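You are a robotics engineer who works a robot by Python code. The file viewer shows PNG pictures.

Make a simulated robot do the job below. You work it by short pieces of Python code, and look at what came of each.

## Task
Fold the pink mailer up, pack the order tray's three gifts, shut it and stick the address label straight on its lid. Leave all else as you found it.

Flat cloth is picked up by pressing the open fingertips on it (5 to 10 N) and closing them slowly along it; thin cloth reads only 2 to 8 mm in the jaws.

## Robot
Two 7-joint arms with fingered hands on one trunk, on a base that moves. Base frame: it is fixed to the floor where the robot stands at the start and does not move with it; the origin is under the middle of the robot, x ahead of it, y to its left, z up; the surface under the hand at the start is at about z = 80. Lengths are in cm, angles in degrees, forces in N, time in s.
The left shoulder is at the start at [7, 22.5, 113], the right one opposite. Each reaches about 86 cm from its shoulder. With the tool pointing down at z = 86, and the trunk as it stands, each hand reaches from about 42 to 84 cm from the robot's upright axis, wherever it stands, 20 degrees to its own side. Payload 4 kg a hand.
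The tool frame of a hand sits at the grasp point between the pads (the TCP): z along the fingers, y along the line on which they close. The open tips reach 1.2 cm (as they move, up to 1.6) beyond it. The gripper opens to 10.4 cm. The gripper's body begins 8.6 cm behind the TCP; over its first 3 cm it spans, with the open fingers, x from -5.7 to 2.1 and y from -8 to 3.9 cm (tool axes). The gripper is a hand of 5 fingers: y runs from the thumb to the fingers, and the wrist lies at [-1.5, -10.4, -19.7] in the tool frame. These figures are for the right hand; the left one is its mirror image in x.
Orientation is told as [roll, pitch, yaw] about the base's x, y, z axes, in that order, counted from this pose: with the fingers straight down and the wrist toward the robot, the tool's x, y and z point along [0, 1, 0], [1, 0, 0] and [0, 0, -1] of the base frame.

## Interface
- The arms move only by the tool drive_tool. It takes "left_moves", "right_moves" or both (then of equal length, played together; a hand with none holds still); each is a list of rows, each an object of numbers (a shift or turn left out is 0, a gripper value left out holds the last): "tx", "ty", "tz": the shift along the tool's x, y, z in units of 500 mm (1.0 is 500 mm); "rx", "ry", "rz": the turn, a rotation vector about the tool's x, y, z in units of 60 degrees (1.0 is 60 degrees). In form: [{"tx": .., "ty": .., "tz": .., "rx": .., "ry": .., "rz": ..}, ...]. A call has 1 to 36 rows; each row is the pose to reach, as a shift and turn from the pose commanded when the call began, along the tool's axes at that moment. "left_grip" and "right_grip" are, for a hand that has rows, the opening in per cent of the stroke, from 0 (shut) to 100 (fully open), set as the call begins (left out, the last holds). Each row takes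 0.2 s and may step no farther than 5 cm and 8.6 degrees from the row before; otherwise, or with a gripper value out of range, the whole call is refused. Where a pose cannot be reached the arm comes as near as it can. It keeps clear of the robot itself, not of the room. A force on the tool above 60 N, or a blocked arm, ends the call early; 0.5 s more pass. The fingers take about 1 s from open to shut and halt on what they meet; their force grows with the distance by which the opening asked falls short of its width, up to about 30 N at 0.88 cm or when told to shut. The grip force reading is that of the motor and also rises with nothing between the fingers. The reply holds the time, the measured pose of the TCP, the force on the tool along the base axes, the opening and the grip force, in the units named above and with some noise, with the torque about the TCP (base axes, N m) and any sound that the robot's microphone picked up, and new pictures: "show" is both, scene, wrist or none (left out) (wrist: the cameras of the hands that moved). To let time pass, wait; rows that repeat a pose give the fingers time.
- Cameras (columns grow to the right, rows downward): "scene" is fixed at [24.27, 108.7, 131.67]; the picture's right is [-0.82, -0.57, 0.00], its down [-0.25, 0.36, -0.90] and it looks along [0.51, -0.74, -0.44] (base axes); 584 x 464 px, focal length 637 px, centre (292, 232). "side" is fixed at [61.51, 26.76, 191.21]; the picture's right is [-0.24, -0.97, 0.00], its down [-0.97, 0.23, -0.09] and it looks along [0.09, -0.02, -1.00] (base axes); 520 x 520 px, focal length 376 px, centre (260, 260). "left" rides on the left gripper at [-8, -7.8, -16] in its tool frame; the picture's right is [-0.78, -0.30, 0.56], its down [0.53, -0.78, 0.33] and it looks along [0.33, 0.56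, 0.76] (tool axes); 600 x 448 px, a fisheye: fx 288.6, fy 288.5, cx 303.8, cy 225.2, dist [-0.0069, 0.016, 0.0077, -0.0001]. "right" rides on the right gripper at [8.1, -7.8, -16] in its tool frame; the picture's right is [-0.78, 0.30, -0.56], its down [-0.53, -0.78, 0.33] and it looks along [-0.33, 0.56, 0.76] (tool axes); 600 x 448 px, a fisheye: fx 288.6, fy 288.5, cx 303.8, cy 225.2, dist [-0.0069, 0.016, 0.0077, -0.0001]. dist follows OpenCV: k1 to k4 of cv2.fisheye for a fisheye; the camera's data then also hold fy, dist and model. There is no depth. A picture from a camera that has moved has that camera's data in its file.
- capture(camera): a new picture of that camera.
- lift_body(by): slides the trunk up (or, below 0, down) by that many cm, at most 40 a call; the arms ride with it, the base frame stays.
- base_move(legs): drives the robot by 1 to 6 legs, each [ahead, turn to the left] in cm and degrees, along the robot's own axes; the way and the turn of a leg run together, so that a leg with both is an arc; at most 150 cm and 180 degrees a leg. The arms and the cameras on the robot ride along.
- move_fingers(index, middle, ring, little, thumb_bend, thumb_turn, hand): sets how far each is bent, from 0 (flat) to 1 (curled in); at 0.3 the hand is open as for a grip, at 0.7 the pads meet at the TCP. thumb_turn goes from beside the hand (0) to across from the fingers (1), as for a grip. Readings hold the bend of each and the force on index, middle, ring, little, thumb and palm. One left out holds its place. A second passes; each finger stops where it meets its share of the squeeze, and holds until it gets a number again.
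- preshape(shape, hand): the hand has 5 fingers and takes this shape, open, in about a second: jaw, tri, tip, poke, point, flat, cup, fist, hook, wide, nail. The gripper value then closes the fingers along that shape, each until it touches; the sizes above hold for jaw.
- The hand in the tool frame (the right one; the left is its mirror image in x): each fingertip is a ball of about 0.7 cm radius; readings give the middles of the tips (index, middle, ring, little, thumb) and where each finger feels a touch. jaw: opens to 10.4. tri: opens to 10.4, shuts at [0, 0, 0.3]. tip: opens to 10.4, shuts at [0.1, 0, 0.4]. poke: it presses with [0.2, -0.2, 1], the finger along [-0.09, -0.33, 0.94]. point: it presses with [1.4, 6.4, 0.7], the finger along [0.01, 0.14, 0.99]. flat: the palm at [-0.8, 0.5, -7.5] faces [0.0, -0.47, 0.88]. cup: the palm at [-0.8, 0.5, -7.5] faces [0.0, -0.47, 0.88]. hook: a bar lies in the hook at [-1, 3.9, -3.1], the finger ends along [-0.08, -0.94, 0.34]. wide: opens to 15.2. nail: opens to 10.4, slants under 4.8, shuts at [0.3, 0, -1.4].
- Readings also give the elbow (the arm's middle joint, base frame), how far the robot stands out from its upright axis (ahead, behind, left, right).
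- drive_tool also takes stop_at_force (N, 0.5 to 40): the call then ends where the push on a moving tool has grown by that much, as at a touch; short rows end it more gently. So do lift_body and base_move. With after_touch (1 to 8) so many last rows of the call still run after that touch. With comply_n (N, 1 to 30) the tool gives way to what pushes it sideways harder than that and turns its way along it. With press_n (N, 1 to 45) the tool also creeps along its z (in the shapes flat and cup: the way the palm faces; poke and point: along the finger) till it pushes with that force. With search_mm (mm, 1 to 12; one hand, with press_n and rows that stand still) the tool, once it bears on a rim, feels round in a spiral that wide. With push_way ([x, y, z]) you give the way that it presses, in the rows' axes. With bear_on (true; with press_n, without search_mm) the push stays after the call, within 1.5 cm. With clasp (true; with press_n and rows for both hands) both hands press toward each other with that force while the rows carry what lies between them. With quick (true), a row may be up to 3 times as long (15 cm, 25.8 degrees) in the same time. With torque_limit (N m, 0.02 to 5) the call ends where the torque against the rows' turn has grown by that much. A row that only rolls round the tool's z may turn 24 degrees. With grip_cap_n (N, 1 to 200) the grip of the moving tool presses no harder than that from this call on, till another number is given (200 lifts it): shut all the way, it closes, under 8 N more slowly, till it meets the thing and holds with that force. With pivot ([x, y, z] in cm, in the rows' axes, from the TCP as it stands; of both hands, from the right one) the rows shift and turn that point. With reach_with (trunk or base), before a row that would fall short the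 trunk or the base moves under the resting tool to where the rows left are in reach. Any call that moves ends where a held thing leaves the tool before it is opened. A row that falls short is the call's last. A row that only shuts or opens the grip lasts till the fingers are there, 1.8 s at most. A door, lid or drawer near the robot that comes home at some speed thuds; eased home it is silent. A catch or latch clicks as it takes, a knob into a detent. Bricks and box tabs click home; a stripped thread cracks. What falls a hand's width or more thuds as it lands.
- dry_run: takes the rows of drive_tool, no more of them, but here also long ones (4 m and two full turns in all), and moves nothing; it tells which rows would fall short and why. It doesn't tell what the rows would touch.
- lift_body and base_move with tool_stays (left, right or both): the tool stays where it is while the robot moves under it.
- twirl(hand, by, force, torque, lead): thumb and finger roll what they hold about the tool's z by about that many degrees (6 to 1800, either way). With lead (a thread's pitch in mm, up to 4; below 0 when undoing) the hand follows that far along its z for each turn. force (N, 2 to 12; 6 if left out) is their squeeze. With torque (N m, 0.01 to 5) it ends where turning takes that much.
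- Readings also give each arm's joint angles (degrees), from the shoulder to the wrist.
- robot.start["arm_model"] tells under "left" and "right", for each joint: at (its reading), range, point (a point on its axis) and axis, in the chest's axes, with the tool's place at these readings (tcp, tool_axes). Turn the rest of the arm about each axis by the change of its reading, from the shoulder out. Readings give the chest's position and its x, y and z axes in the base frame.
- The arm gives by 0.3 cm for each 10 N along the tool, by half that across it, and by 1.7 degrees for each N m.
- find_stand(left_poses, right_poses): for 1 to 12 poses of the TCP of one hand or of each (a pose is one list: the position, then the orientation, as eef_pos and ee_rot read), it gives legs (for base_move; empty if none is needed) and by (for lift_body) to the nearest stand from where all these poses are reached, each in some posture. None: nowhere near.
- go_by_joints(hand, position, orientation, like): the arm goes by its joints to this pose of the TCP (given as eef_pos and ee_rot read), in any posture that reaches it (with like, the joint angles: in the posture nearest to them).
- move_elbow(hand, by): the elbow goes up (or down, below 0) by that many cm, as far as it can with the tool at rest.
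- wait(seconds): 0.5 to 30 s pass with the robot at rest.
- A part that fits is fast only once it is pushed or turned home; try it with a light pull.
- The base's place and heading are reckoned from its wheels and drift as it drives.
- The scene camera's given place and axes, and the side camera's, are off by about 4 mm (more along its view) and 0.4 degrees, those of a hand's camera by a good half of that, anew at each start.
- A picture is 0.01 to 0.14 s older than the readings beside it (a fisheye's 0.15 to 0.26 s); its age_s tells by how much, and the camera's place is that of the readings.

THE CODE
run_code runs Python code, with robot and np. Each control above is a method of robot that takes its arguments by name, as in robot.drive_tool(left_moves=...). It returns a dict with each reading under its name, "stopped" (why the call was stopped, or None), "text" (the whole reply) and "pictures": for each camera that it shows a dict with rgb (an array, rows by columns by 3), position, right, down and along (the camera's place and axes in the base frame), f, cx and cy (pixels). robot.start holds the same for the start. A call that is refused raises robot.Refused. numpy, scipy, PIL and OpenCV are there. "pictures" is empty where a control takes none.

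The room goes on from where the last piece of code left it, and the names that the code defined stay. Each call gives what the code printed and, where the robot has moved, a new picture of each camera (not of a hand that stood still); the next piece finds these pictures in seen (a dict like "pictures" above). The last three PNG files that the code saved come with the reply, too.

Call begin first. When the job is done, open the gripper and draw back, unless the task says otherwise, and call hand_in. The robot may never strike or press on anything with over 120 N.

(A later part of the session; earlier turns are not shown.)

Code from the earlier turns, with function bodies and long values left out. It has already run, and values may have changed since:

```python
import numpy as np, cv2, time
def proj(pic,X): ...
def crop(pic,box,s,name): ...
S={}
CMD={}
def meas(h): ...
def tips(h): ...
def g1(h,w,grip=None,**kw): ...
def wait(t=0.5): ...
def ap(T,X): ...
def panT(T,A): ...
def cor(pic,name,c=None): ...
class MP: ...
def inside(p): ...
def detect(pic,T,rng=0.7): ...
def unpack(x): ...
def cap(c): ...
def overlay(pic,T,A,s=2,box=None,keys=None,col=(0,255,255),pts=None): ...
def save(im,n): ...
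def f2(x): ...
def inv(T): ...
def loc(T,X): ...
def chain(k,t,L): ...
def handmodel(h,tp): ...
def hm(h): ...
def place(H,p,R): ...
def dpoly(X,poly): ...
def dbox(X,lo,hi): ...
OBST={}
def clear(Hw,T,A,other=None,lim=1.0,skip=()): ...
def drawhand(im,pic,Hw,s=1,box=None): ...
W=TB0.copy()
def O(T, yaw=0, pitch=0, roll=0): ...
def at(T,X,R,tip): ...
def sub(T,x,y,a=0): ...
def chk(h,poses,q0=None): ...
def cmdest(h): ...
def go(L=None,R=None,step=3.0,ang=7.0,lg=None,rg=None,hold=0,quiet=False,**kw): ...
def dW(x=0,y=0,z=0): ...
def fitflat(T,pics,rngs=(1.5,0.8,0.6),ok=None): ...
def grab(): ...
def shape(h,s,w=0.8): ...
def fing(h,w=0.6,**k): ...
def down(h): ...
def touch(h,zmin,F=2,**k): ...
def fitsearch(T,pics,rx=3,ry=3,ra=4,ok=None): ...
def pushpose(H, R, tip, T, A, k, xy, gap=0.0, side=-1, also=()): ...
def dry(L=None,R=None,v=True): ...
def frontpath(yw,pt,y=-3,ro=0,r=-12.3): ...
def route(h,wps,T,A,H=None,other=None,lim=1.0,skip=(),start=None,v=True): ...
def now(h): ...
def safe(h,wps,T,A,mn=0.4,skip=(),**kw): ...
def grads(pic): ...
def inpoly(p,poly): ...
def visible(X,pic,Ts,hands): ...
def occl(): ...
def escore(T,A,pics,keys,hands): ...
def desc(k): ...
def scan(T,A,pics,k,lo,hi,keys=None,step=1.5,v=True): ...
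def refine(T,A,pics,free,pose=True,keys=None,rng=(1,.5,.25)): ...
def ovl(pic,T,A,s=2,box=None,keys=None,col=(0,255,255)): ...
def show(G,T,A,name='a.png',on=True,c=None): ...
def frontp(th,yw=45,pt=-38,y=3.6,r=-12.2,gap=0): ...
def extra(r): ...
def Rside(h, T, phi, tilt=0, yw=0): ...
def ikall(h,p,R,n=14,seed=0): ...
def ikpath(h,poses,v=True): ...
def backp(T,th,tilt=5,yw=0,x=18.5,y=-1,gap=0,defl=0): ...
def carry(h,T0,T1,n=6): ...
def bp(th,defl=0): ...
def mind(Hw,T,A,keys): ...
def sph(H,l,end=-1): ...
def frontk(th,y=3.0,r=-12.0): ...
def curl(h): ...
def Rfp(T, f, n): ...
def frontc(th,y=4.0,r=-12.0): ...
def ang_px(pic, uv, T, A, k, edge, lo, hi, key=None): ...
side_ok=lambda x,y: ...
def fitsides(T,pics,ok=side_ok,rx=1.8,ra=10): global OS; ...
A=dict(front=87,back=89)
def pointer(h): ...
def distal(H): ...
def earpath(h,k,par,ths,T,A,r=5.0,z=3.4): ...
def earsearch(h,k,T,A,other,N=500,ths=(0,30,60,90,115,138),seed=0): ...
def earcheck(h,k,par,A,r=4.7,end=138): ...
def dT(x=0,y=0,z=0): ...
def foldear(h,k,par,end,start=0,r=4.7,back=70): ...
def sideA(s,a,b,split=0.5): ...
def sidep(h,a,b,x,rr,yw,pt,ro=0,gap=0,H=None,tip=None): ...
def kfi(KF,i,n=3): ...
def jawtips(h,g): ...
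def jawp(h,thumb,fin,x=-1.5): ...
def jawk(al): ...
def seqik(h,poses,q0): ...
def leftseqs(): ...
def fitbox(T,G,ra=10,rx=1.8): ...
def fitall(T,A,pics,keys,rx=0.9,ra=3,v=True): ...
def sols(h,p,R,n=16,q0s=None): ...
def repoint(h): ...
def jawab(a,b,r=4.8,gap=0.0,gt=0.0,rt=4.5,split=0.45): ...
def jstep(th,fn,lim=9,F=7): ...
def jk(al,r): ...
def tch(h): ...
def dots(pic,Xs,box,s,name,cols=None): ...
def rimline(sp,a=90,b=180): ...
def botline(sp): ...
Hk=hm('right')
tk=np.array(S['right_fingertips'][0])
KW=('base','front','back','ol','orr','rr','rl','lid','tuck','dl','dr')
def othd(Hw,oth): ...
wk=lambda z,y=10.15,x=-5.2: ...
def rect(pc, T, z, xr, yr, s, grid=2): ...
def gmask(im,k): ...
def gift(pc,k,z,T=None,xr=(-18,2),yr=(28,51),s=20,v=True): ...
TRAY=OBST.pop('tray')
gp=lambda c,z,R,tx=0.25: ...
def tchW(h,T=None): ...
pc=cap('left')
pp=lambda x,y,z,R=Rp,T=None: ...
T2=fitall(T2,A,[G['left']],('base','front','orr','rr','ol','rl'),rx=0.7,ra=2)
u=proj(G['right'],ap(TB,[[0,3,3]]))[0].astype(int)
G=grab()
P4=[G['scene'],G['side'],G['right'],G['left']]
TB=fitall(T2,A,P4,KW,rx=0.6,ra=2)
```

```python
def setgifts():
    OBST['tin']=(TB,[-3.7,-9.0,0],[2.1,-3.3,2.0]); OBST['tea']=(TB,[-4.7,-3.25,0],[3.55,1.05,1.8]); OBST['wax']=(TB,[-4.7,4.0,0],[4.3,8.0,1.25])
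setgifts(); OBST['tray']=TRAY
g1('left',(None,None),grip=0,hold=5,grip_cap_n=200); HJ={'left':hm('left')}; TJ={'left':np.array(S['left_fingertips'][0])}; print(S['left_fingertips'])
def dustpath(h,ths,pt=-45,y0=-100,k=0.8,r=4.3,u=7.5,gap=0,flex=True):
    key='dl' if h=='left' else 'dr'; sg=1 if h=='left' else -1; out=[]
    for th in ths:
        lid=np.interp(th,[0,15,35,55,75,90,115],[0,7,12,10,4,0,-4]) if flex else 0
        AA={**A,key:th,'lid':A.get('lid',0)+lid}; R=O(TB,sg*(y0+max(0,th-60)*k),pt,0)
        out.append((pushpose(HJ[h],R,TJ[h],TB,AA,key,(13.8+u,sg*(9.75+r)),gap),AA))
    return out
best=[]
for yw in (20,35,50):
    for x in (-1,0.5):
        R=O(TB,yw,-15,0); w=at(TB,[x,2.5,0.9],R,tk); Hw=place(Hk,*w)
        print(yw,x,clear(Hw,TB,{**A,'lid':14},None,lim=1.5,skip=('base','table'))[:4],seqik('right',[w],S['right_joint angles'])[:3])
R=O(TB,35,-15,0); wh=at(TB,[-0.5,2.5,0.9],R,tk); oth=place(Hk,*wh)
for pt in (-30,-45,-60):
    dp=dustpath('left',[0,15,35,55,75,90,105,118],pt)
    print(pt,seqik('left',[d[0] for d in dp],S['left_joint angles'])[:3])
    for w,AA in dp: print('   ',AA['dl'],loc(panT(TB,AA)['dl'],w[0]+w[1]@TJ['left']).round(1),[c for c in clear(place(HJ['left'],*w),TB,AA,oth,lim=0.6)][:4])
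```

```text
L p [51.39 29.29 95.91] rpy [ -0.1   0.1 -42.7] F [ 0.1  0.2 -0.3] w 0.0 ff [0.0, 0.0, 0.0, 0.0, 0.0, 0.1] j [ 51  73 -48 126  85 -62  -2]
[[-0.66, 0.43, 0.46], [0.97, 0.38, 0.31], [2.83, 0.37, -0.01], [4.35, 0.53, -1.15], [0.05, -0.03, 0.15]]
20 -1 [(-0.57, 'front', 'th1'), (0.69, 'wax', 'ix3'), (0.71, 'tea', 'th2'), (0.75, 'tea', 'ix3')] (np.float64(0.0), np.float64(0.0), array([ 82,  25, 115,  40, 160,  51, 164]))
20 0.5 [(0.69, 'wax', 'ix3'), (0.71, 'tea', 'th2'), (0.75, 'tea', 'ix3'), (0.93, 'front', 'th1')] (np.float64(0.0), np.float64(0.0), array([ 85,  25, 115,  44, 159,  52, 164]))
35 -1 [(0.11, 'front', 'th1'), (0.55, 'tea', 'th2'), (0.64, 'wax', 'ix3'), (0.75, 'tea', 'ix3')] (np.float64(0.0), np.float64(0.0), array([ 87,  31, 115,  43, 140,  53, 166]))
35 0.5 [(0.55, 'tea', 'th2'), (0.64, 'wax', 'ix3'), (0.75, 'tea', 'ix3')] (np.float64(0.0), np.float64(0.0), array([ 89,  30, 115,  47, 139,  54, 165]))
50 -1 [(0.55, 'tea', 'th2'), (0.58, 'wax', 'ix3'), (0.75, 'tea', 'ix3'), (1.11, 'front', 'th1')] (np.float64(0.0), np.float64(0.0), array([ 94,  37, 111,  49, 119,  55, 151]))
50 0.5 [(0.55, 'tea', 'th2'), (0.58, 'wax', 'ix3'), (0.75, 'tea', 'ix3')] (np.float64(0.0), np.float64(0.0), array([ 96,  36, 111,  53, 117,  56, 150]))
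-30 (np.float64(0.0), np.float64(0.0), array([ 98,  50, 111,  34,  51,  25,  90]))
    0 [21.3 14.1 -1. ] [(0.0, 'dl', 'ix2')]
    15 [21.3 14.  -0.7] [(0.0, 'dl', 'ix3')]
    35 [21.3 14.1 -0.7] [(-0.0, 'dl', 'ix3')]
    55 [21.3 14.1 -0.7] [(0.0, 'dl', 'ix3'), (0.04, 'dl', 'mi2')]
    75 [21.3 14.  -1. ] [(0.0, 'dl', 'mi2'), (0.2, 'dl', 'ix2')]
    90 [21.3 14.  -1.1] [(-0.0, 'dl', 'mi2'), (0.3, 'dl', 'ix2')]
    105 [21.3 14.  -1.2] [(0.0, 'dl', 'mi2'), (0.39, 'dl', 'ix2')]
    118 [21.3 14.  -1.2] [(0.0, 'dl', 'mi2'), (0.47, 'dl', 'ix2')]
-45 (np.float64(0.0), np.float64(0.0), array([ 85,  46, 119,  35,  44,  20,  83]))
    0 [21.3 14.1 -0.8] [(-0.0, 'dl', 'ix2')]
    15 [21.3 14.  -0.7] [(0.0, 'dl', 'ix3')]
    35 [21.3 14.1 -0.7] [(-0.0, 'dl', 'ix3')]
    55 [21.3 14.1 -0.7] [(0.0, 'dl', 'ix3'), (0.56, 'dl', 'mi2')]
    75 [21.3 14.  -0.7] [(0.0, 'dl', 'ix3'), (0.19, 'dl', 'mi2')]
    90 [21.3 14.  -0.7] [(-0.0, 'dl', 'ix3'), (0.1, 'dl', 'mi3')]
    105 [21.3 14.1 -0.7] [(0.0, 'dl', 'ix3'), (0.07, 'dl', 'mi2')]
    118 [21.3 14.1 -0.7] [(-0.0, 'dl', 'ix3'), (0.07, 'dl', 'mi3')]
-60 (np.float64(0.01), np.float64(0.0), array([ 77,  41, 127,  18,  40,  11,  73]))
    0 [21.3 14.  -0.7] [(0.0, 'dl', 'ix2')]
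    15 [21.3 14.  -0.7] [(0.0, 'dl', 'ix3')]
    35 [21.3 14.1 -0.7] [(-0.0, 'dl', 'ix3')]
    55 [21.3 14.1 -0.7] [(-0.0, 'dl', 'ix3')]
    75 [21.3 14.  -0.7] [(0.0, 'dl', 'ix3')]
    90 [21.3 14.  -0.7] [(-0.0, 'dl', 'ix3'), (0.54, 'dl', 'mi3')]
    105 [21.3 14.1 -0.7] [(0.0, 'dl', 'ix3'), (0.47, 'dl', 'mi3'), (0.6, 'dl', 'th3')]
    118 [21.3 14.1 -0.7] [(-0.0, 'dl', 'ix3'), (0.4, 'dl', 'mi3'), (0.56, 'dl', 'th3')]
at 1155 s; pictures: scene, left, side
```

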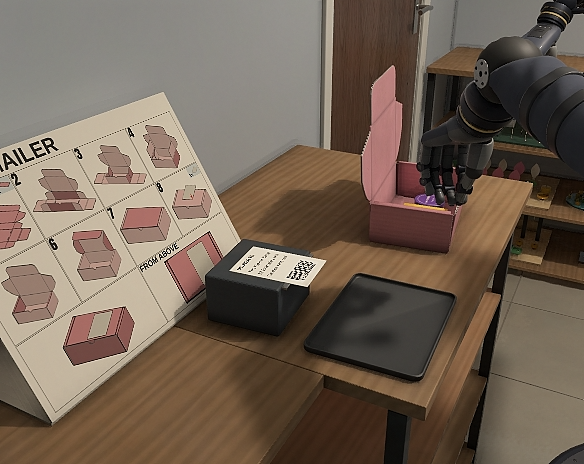

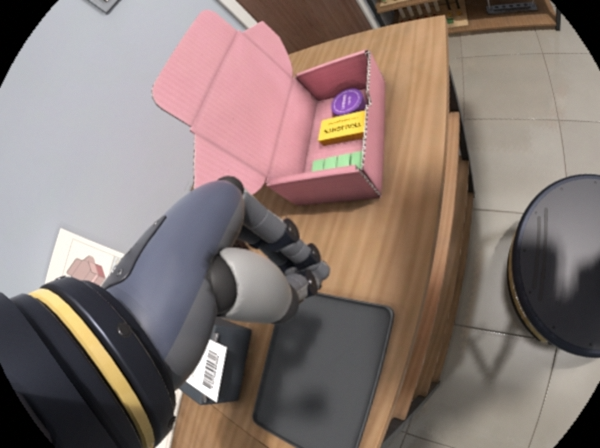

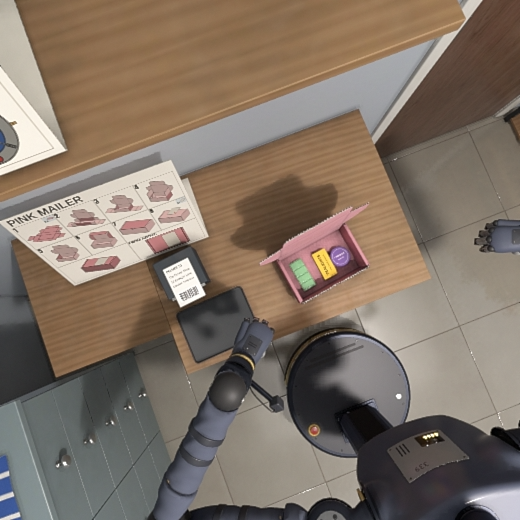

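```python
def dustpath(h,ths,pt=-50,y0=-100,k=0.85,r=4.3,u=7.2,gap=0,flex=1.0,T=None):
    key='dl' if h=='left' else 'dr'; sg=1 if h=='left' else -1; out=[]; T=TB if T is None else T
    for th in ths:
        lid=np.interp(th,[0,15,35,55,75,90,115],[0,7,12,10,4,0,-4])*flex
        AA={**A,key:th,'lid':A.get('lid',0)+lid}; R=O(T,sg*(y0+max(0,th-45)*k),pt,0)
        out.append((pushpose(HJ[h],R,TJ[h],T,AA,key,(13.8+u,sg*(9.75+r)),gap),AA))
    return out
Rh=O(TB,35,-11,0); wh=lambda z:at(TB,[0.3,2.55,z],Rh,tk)
safe('right',[(ap(TB,[-6,-12,15]),O(TB,45,0,0)),wh(13),wh(3.4)],TB,A,step=2,ang=5,stop_at_force=4)
wait(0.4); pc=cap('right'); save(rect(pc,TB,1.5,(-7,7),(-8,11),40,grid=1),'g.png'); print(loc(TB,tips('right')[0]))
dp=dustpath('left',[0,15,35,55,75,90,105,118]); oth=place(Hk,*wh(0.9))
for w,AA in dp: print('   ',AA['dl'],[c for c in clear(place(HJ['left'],*w),TB,AA,oth,lim=0.6)][:4])
```

```text
route r {}
R p [65.42 10.35 83.62] rpy [ -0.2 -10.8  50.6] F [ 0.1  0.4 -0.4] w 0.02 ff [0.0, 0.0, 0.1, 0.0, 0.0, 0.0] j [ 38  18 -50  99  33 -62  12]
Traceback (most recent call last):
  File "code154", line 10, in <module>
    wait(0.4); pc=cap('right'); save(rect(pc,TB,1.5,(-7,7),(-8,11),40,grid=1),'g.png'); print(loc(TB,tips('right')[0]))
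    ~~~~^^^^^
Refused: 0.4 is not a number from 0.5 to 30
at 1175 s; pictures: scene, right, side
```

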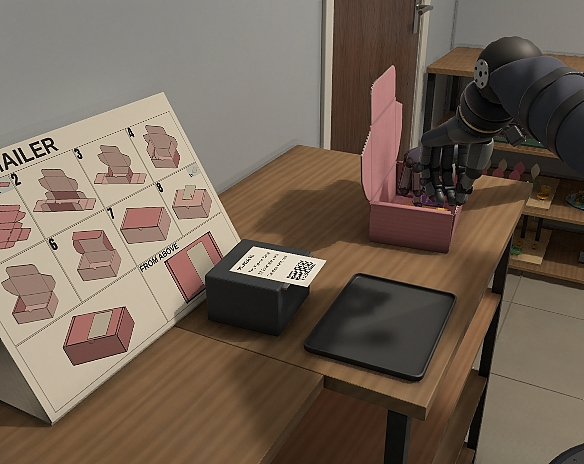

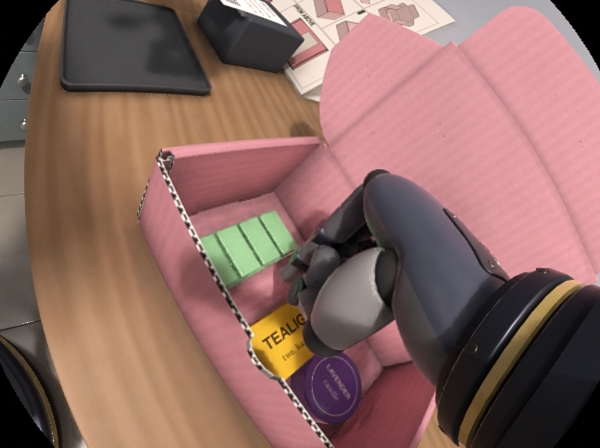

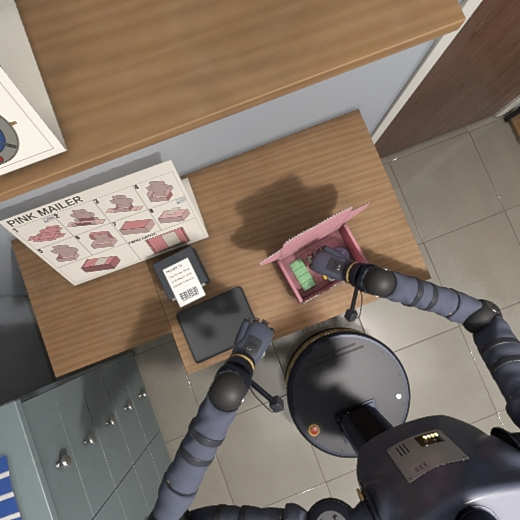

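```python
wait(0.5); pc=cap('right'); save(rect(pc,TB,1.5,(-7,7),(-8,11),40,grid=1),'g.png'); print(loc(TB,tips('right')[0]))
dp=dustpath('left',[0,15,35,55,75,90,105,118]); oth=place(Hk,*wh(0.9))
for w,AA in dp: print('   ',AA['dl'],[c for c in clear(place(HJ['left'],*w),TB,AA,oth,lim=0.6)][:4])
```

```text
[0.06 2.6  3.31]
    0 [(0.0, 'dl', 'ix2')]
    15 [(0.0, 'dl', 'ix3')]
    35 [(-0.0, 'dl', 'ix3')]
    55 [(0.0, 'dl', 'ix3')]
    75 [(-0.0, 'dl', 'ix3')]
    90 [(0.0, 'dl', 'ix3')]
    105 [(0.0, 'dl', 'ix3')]
    118 [(0.0, 'dl', 'ix3')]
at 1176 s; pictures: scene, side, g.png
```

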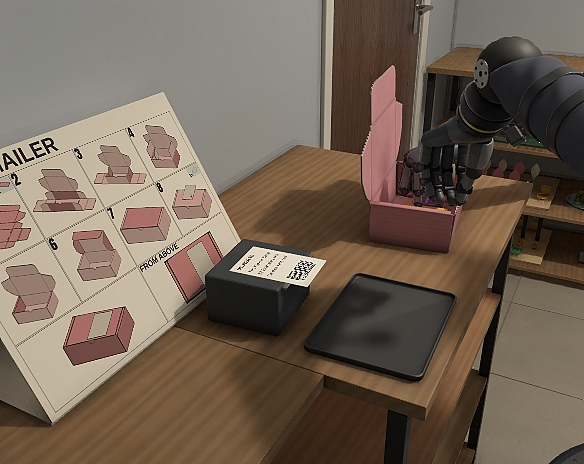

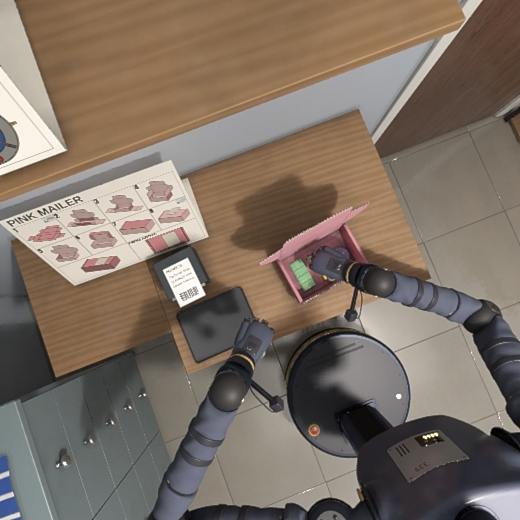

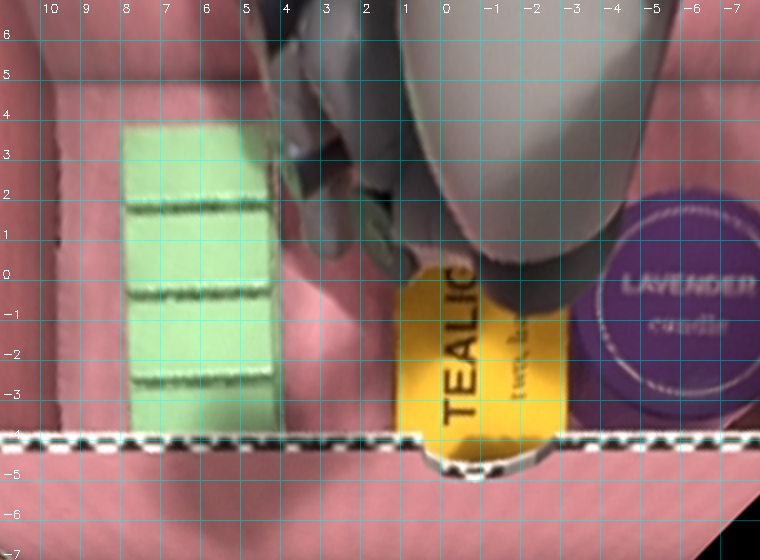

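```python
r=g1('right',wh(0.3),step=0.25,stop_at_force=2); print(tchW('right',TB),loc(TB,tips('right')[0]))
assert loc(TB,tips('right')[0])[2]<1.35
go(R=(None,None),hold=6,press_n=14,bear_on=True,push_way=down('right')); print(tchW('right',TB))
w0=dustpath('left',[-14],flex=0)[0][0]
wps=[(ap(TB,[-4,26,17]),O(TB,-75,-20,0)),(w0[0]+dT(-2,8,2),O(TB,-95,-45,0)),(w0[0]+dT(0.5,4,0),w0[1]),w0]
safe('left',wps,TB,A,step=1.8,ang=5,stop_at_force=4)
print(loc(W,S['left_elbow'])); wait(0.5); G=grab(); show(G,TB,A)
```

```text
>> stopped in row 12 (right hand): the force on the tool changed by as much as was asked
R p [65.43 10.42 81.3 ] rpy [  0.  -10.8  50.2] F [-0.4 -0.3  0. ] w 0.02 ff [0.8, 0.0, 0.1, 0.1, 0.1, 0.0] j [ 36  18 -51  97  31 -58  12]
[[0.3, 3.0, 0.3], None, None, None, None] [0.03 2.52 1.02]
R p [65.5  10.55 81.25] rpy [ -0.1 -11.8  50.1] F [ 0.2 -2.3 12.9] w 0.02 ff [13.4, 0.0, 0.1, 0.1, 0.1, 0.1] j [ 36  18 -51  97  31 -57  11]
[[0.3, 3.1, 0.3], None, None, None, None]
  route l {}
  dry: left hand would fall short: row 3 (row 3: the arm is stretched; short by 0.6 cm and 1.0 degrees; another posture of the arm reaches the last pose; with reach_with the robot looks for a place from which the rows are in reach)
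Traceback (most recent call last):
  File "code156", line 6, in <module>
    safe('left',wps,TB,A,step=1.8,ang=5,stop_at_force=4)
    ~~~~^^^^^^^^^^^^^^^^^^^^^^^^^^^^^^^^^^^^^^^^^^^^^^^^
  File "code26", line 19, in safe
    assert dry(**{h[0].upper():[(CMD[h][0] if p is None else p,CMD[h][1] if q is None else q) for p,q in ([wps] if isinstance(wps,tuple) else wps)]},v=False) or not dry(**{h[0].upper():[(CMD[h][0] if p is None else p,CMD[h][1] if q is None else q) for p,q in ([wps] if isinstance(wps,tuple) else wps)]}) and False,'reach'
           ^^^^^^^^^^^^^^^^^^^^^^^^^^^^^^^^^^^^^^^^^^^^^^^^^^^^^^^^^^^^^^^^^^^^^^^^^^^^^^^^^^^^^^^^^^^^^^^^^^^^^^^^^^^^^^^^^^^^^^^^^^^^^^^^^^^^^^^^^^^^^^^^^^^^^^^^^^^^^^^^^^^^^^^^^^^^^^^^^^^^^^^^^^^^^^^^^^^^^^^^^^^^^^^^^^^^^^^^^^^^^^^^^^^^^^^^^^^^^^^^^^^^^^^^^^^^^^^^^^^^^^^^^^^^^^^^^^^^^^^^^^^^^^^^^^^^^^^^^^^^^^
AssertionError: reach
at 1181 s; pictures: scene, right, side
```

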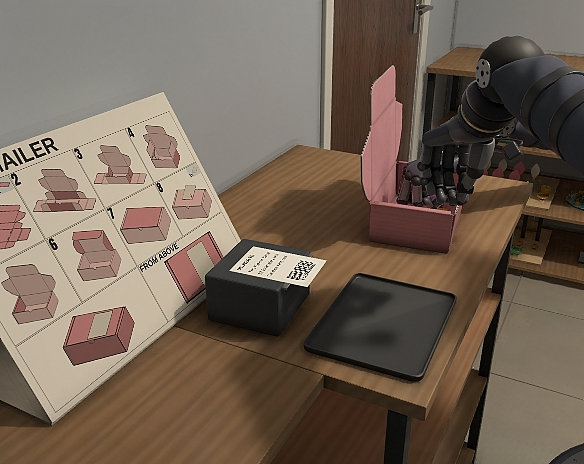

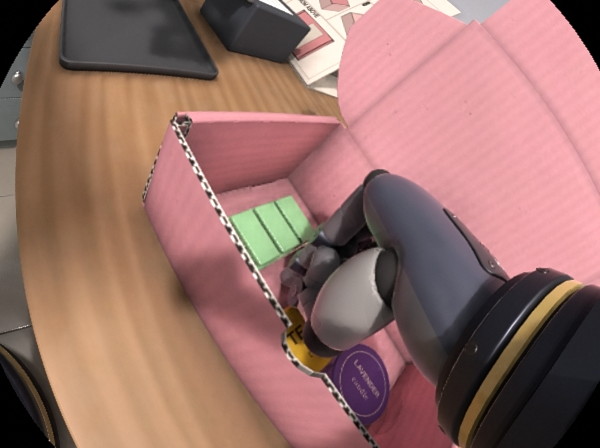

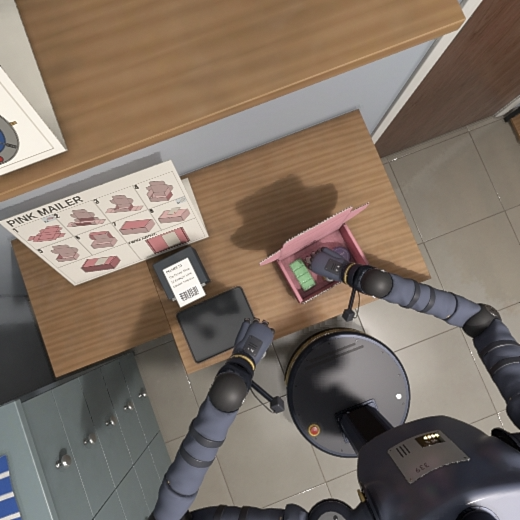

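```python
DP=dict(pt=-43,y0=-95,k=0.8)
dp=dustpath('left',[0,15,35,55,75,90,105,118],**DP)
for w,AA in dp: print('   ',AA['dl'],[c for c in clear(place(HJ['left'],*w),TB,AA,now('right'),lim=0.5)][:4])
w0=dustpath('left',[0],flex=0,gap=0.8,**DP)[0][0]
wps=[(ap(TB,[-4,26,17]),O(TB,-75,-20,0)),(w0[0]+dT(-3,5,1),O(TB,-88,-38,0)),(w0[0]+dT(0,3.6,0),O(TB,-90,-40,0)),w0]
print(seqik('left',wps,S['left_joint angles'])[2:])
safe('left',wps,TB,A,step=1.8,ang=5,stop_at_force=4)
print(loc(W,S['left_elbow'])); wait(0.5); G=grab(); show(G,TB,A)
```

```text
0 [(0.0, 'dl', 'ix2')]
    15 [(0.0, 'dl', 'ix3')]
    35 [(-0.0, 'dl', 'ix3')]
    55 [(0.0, 'dl', 'ix3')]
    75 [(-0.0, 'dl', 'ix3')]
    90 [(-0.0, 'dl', 'ix3')]
    105 [(0.0, 'dl', 'ix3'), (0.48, 'dl', 'mi2')]
    118 [(0.0, 'dl', 'ix3'), (0.48, 'dl', 'mi2')]
(array([100,  51, 110,  36,  39,  29,  84]), array([[-43.,  58.,  28.],
       [-31.,  48.,  21.],
       [-27.,  45.,  22.],
       [-25.,  42.,  22.]]), array([[ 34.,  72., -32., 108., 118., -56., -51.],
       [ 48.,  41., -34.,  67., 125., -76., -77.],
       [ 54.,  34., -36.,  52., 124., -81., -84.],
       [ 57.,  28., -37.,  44., 125., -86., -88.]]))
  route l {'dl': (0.8, 'ix2', 3)}
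L p [71.63 24.89 94.26] rpy [  0.3 -43.2 -80.2] F [-0.8 -0.1 -0.5] w 0.0 ff [0.1, 0.0, 0.0, 0.0, 0.1, 0.0] j [ 59  29 -43  43 131 -84 -90]
[-24.5   42.09  22.91]
at 1192 s; pictures: scene, left, side, a.png
```

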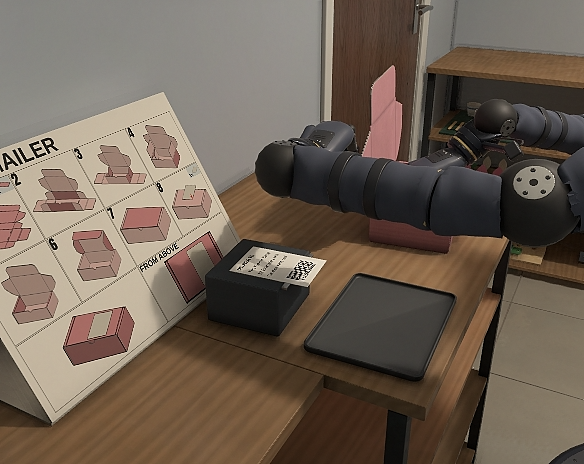

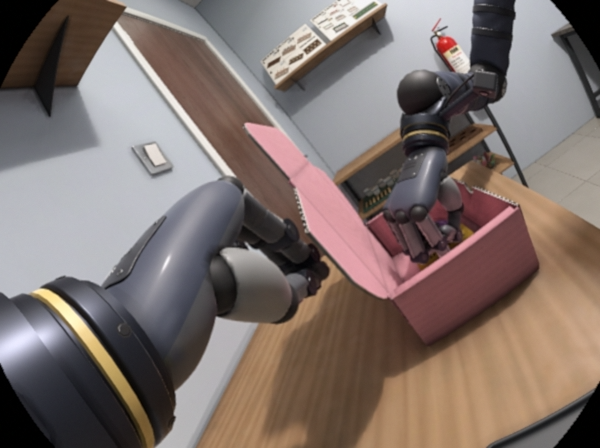

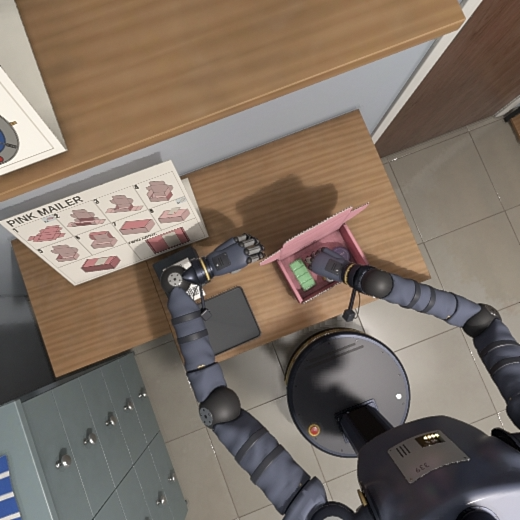

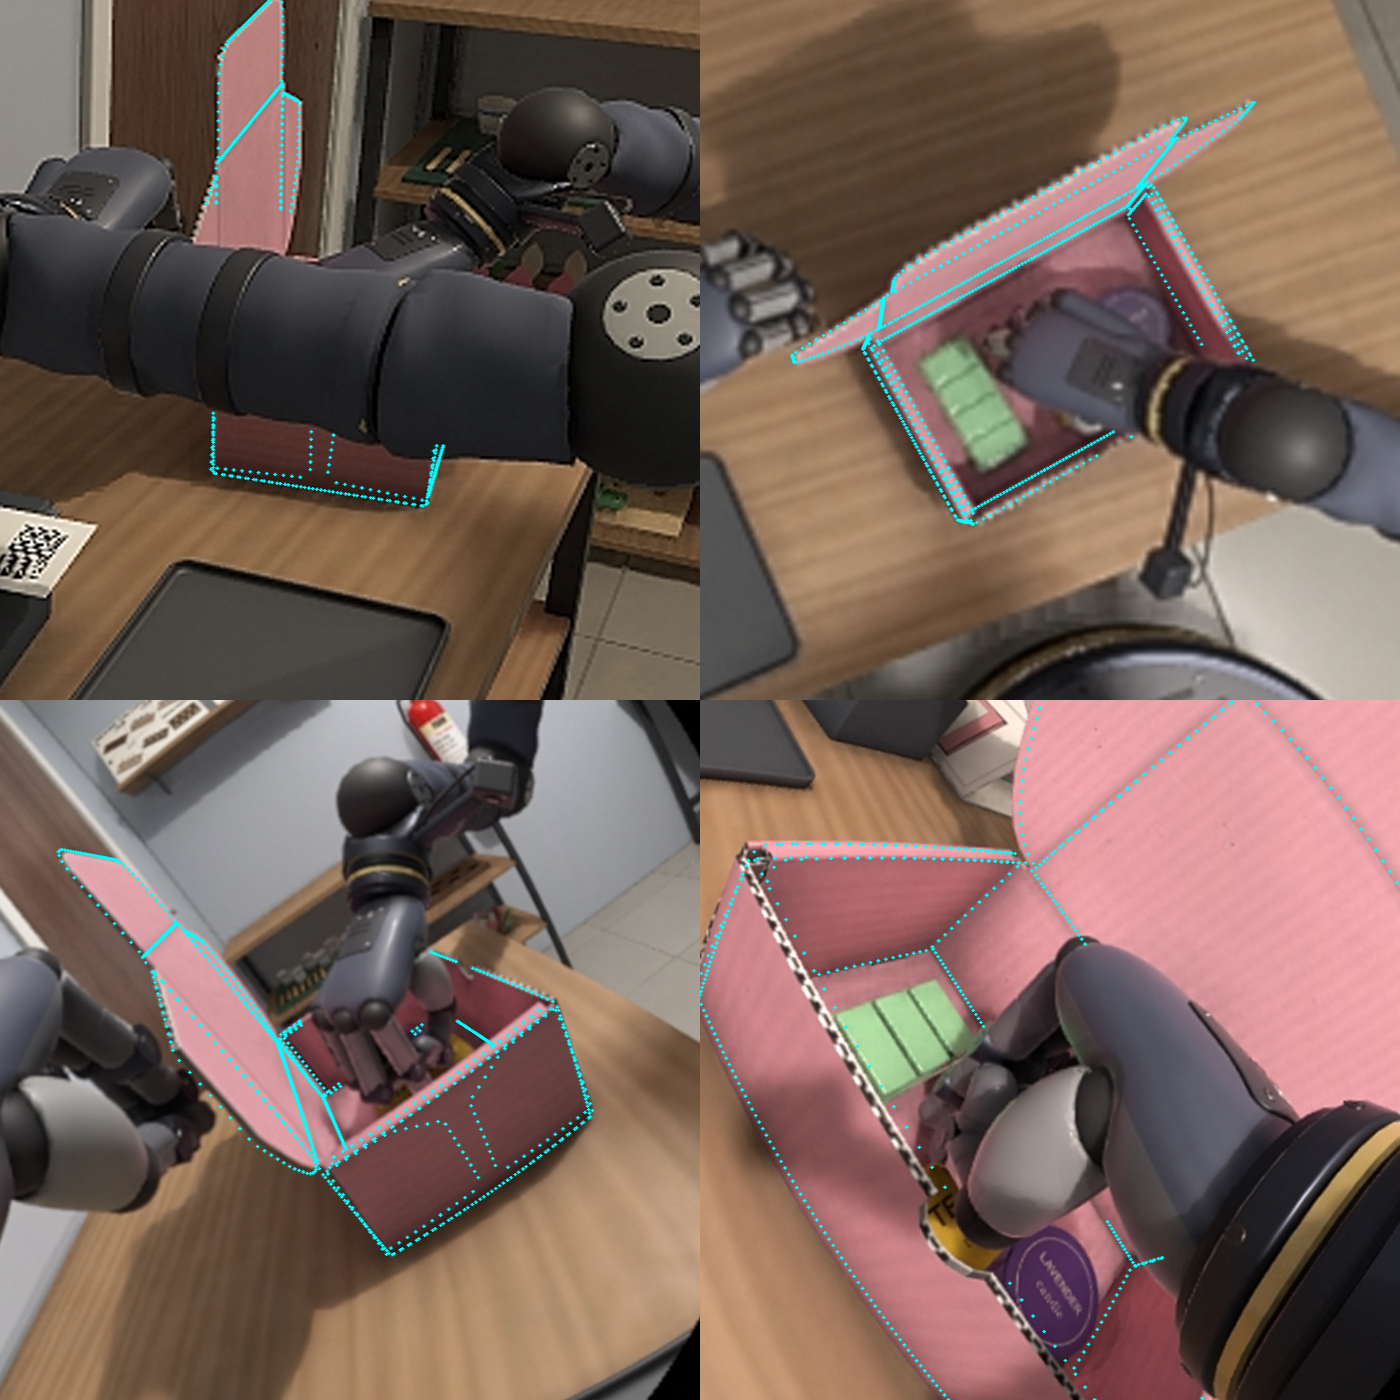

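```python
def scan2(T,A,pics,k1,r1,k2,r2,keys):
    hd=occl(); res=sorted((escore(T,{**A,k1:a,k2:b},pics,keys,hd),a,b) for a in r1 for b in r2); print('  ',k1,k2,[(round(s),a,b) for s,a,b in res[::-1][:4]]); return res[-1][1:]
def lidstate(G,key,lo,hi,l0=-10,l1=26):
    P4=[G['scene'],G['side'],G['right'],G['left']]
    lid=scan(TB,A,P4,'lid',l0,l1,step=1,keys=('lid','tuck'))
    th=scan(TB,{**A,'lid':lid},P4,key,lo,hi,step=1,keys=(key,)); return {**A,'lid':lid,key:th}
r=g1('left',[d[0] for d in dustpath('left',[0,8,15,25,35,45,55],**DP)],step=0.4,ang=3,stop_at_force=7); print(tchW('left',TB),S['right_force'])
wait(0.5); print(S['left_mean force']); G=grab(); AA=lidstate(G,'dl',20,80); show(G,TB,AA)
```

```text
L p [66.12 22.36 93.98] rpy [  0.2 -42.8 -72.2] F [ 1.3  4.2 -0.6] w 0.0 ff [0.1, 0.0, 0.1, 0.0, 0.0, 0.0] j [ 43  42 -39  78 129 -63 -78]
[None, None, None, None, None] [-1.3, -2.7, 14.1]
[1.17, 2.42, 0.09]
  scan lid [(17.0, 188), (8.0, 139), (3.0, 79)] med 97
  scan dl [(50.0, 40), (64.0, 36), (61.0, 34)] med 27
at 1197 s; pictures: scene, left, side, a.png
```

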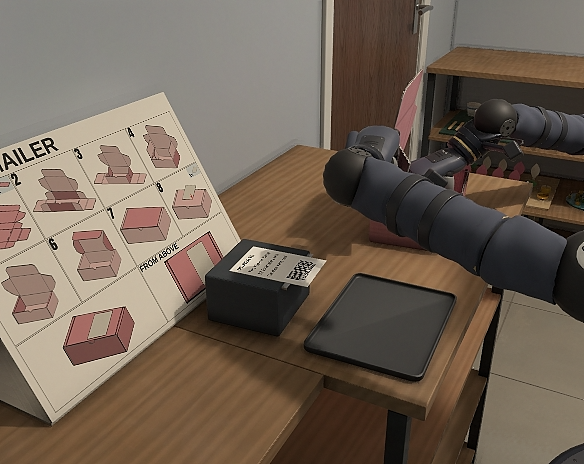

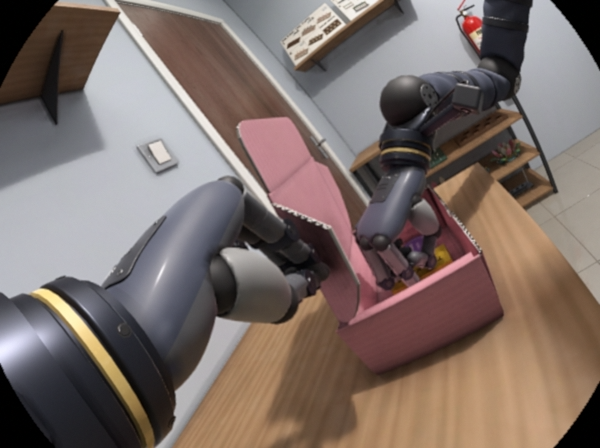

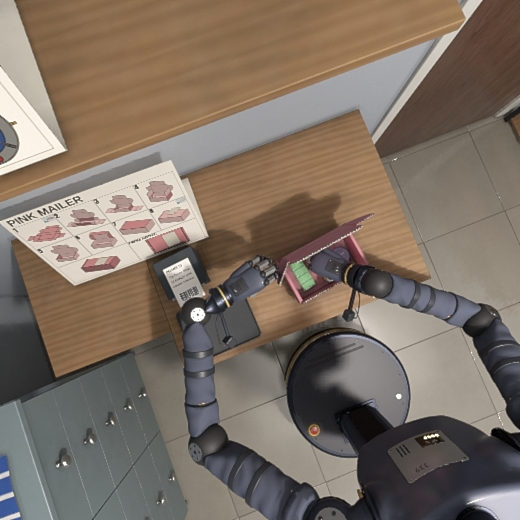

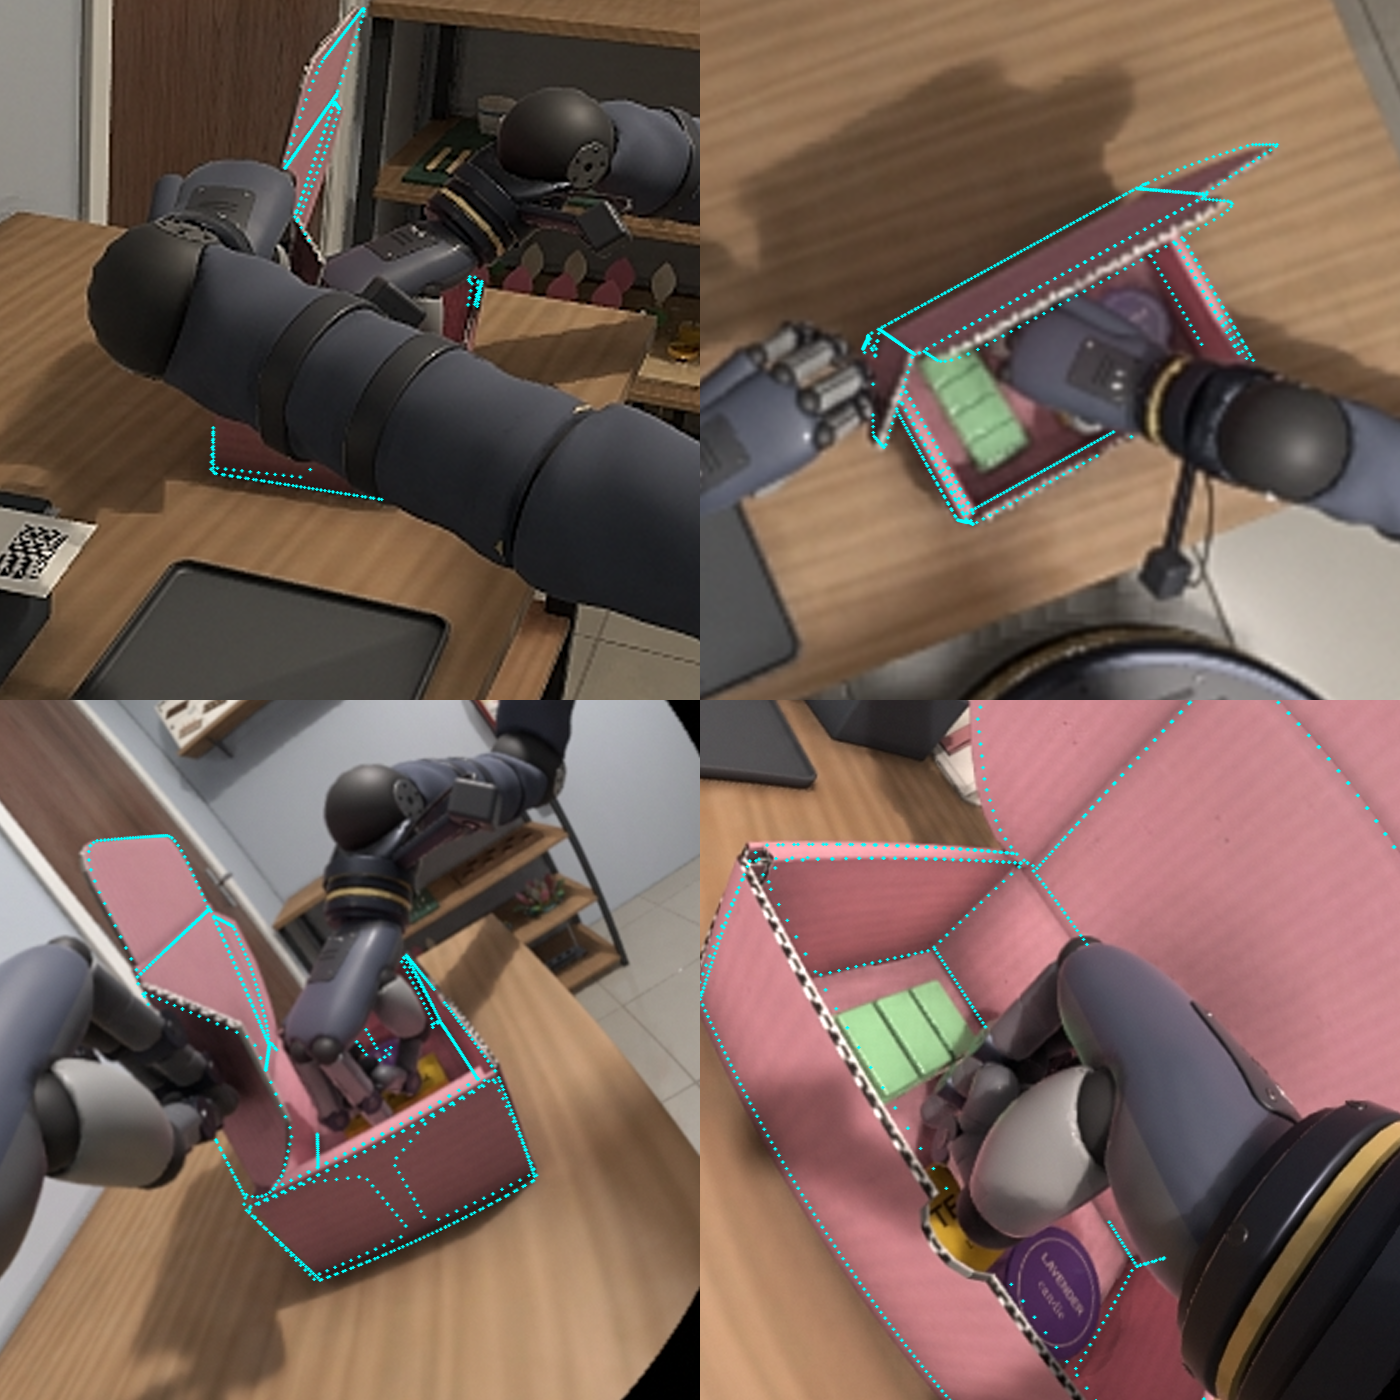

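```python
def dpose(h,th,lid,r=4.3,u=7.2,gap=0,pt=-43,y0=-95,k=0.8):
    key='dl' if h=='left' else 'dr'; sg=1 if h=='left' else -1
    AA={**A,key:th,'lid':lid}; R=O(TB,sg*(y0+max(0,th-45)*k),pt,0)
    return pushpose(HJ[h],R,TJ[h],TB,AA,key,(13.8+u,sg*(9.75+r)),gap)
print(loc(panT(TB,AA)['dl'],tips('left')[0]))
r=g1('left',[dpose('left',*k) for k in [(62,12),(72,10),(82,7),(95,3)]],step=0.4,ang=3,stop_at_force=7); print(S['right_force'])
wait(0.5); print(S['left_mean force']); G=grab(); AA=lidstate(G,'dl',70,115); show(G,TB,AA); print(loc(panT(TB,AA)['dl'],tips('left')[0]))
```

```text
[21.29 13.52 -1.19]
L p [65.89 19.6  94.49] rpy [ -0.2 -42.9 -39.6] F [-0.7  2.3  0.4] w 0.0 ff [0.0, 0.0, 0.1, 0.0, 0.0, 0.0] j [ 38  55 -52 110  74 -13 -12]
[-1.3, -4.1, 14.1]
[-0.5, 1.59, 0.77]
  scan lid [(6.0, 205), (19.0, 105), (17.0, 103)] med 103
  scan dl [(92.0, 54), (106.0, 53), (108.0, 51)] med 39
[21.29 13.69 -0.6 ]
at 1201 s; pictures: scene, left, side, a.png
```

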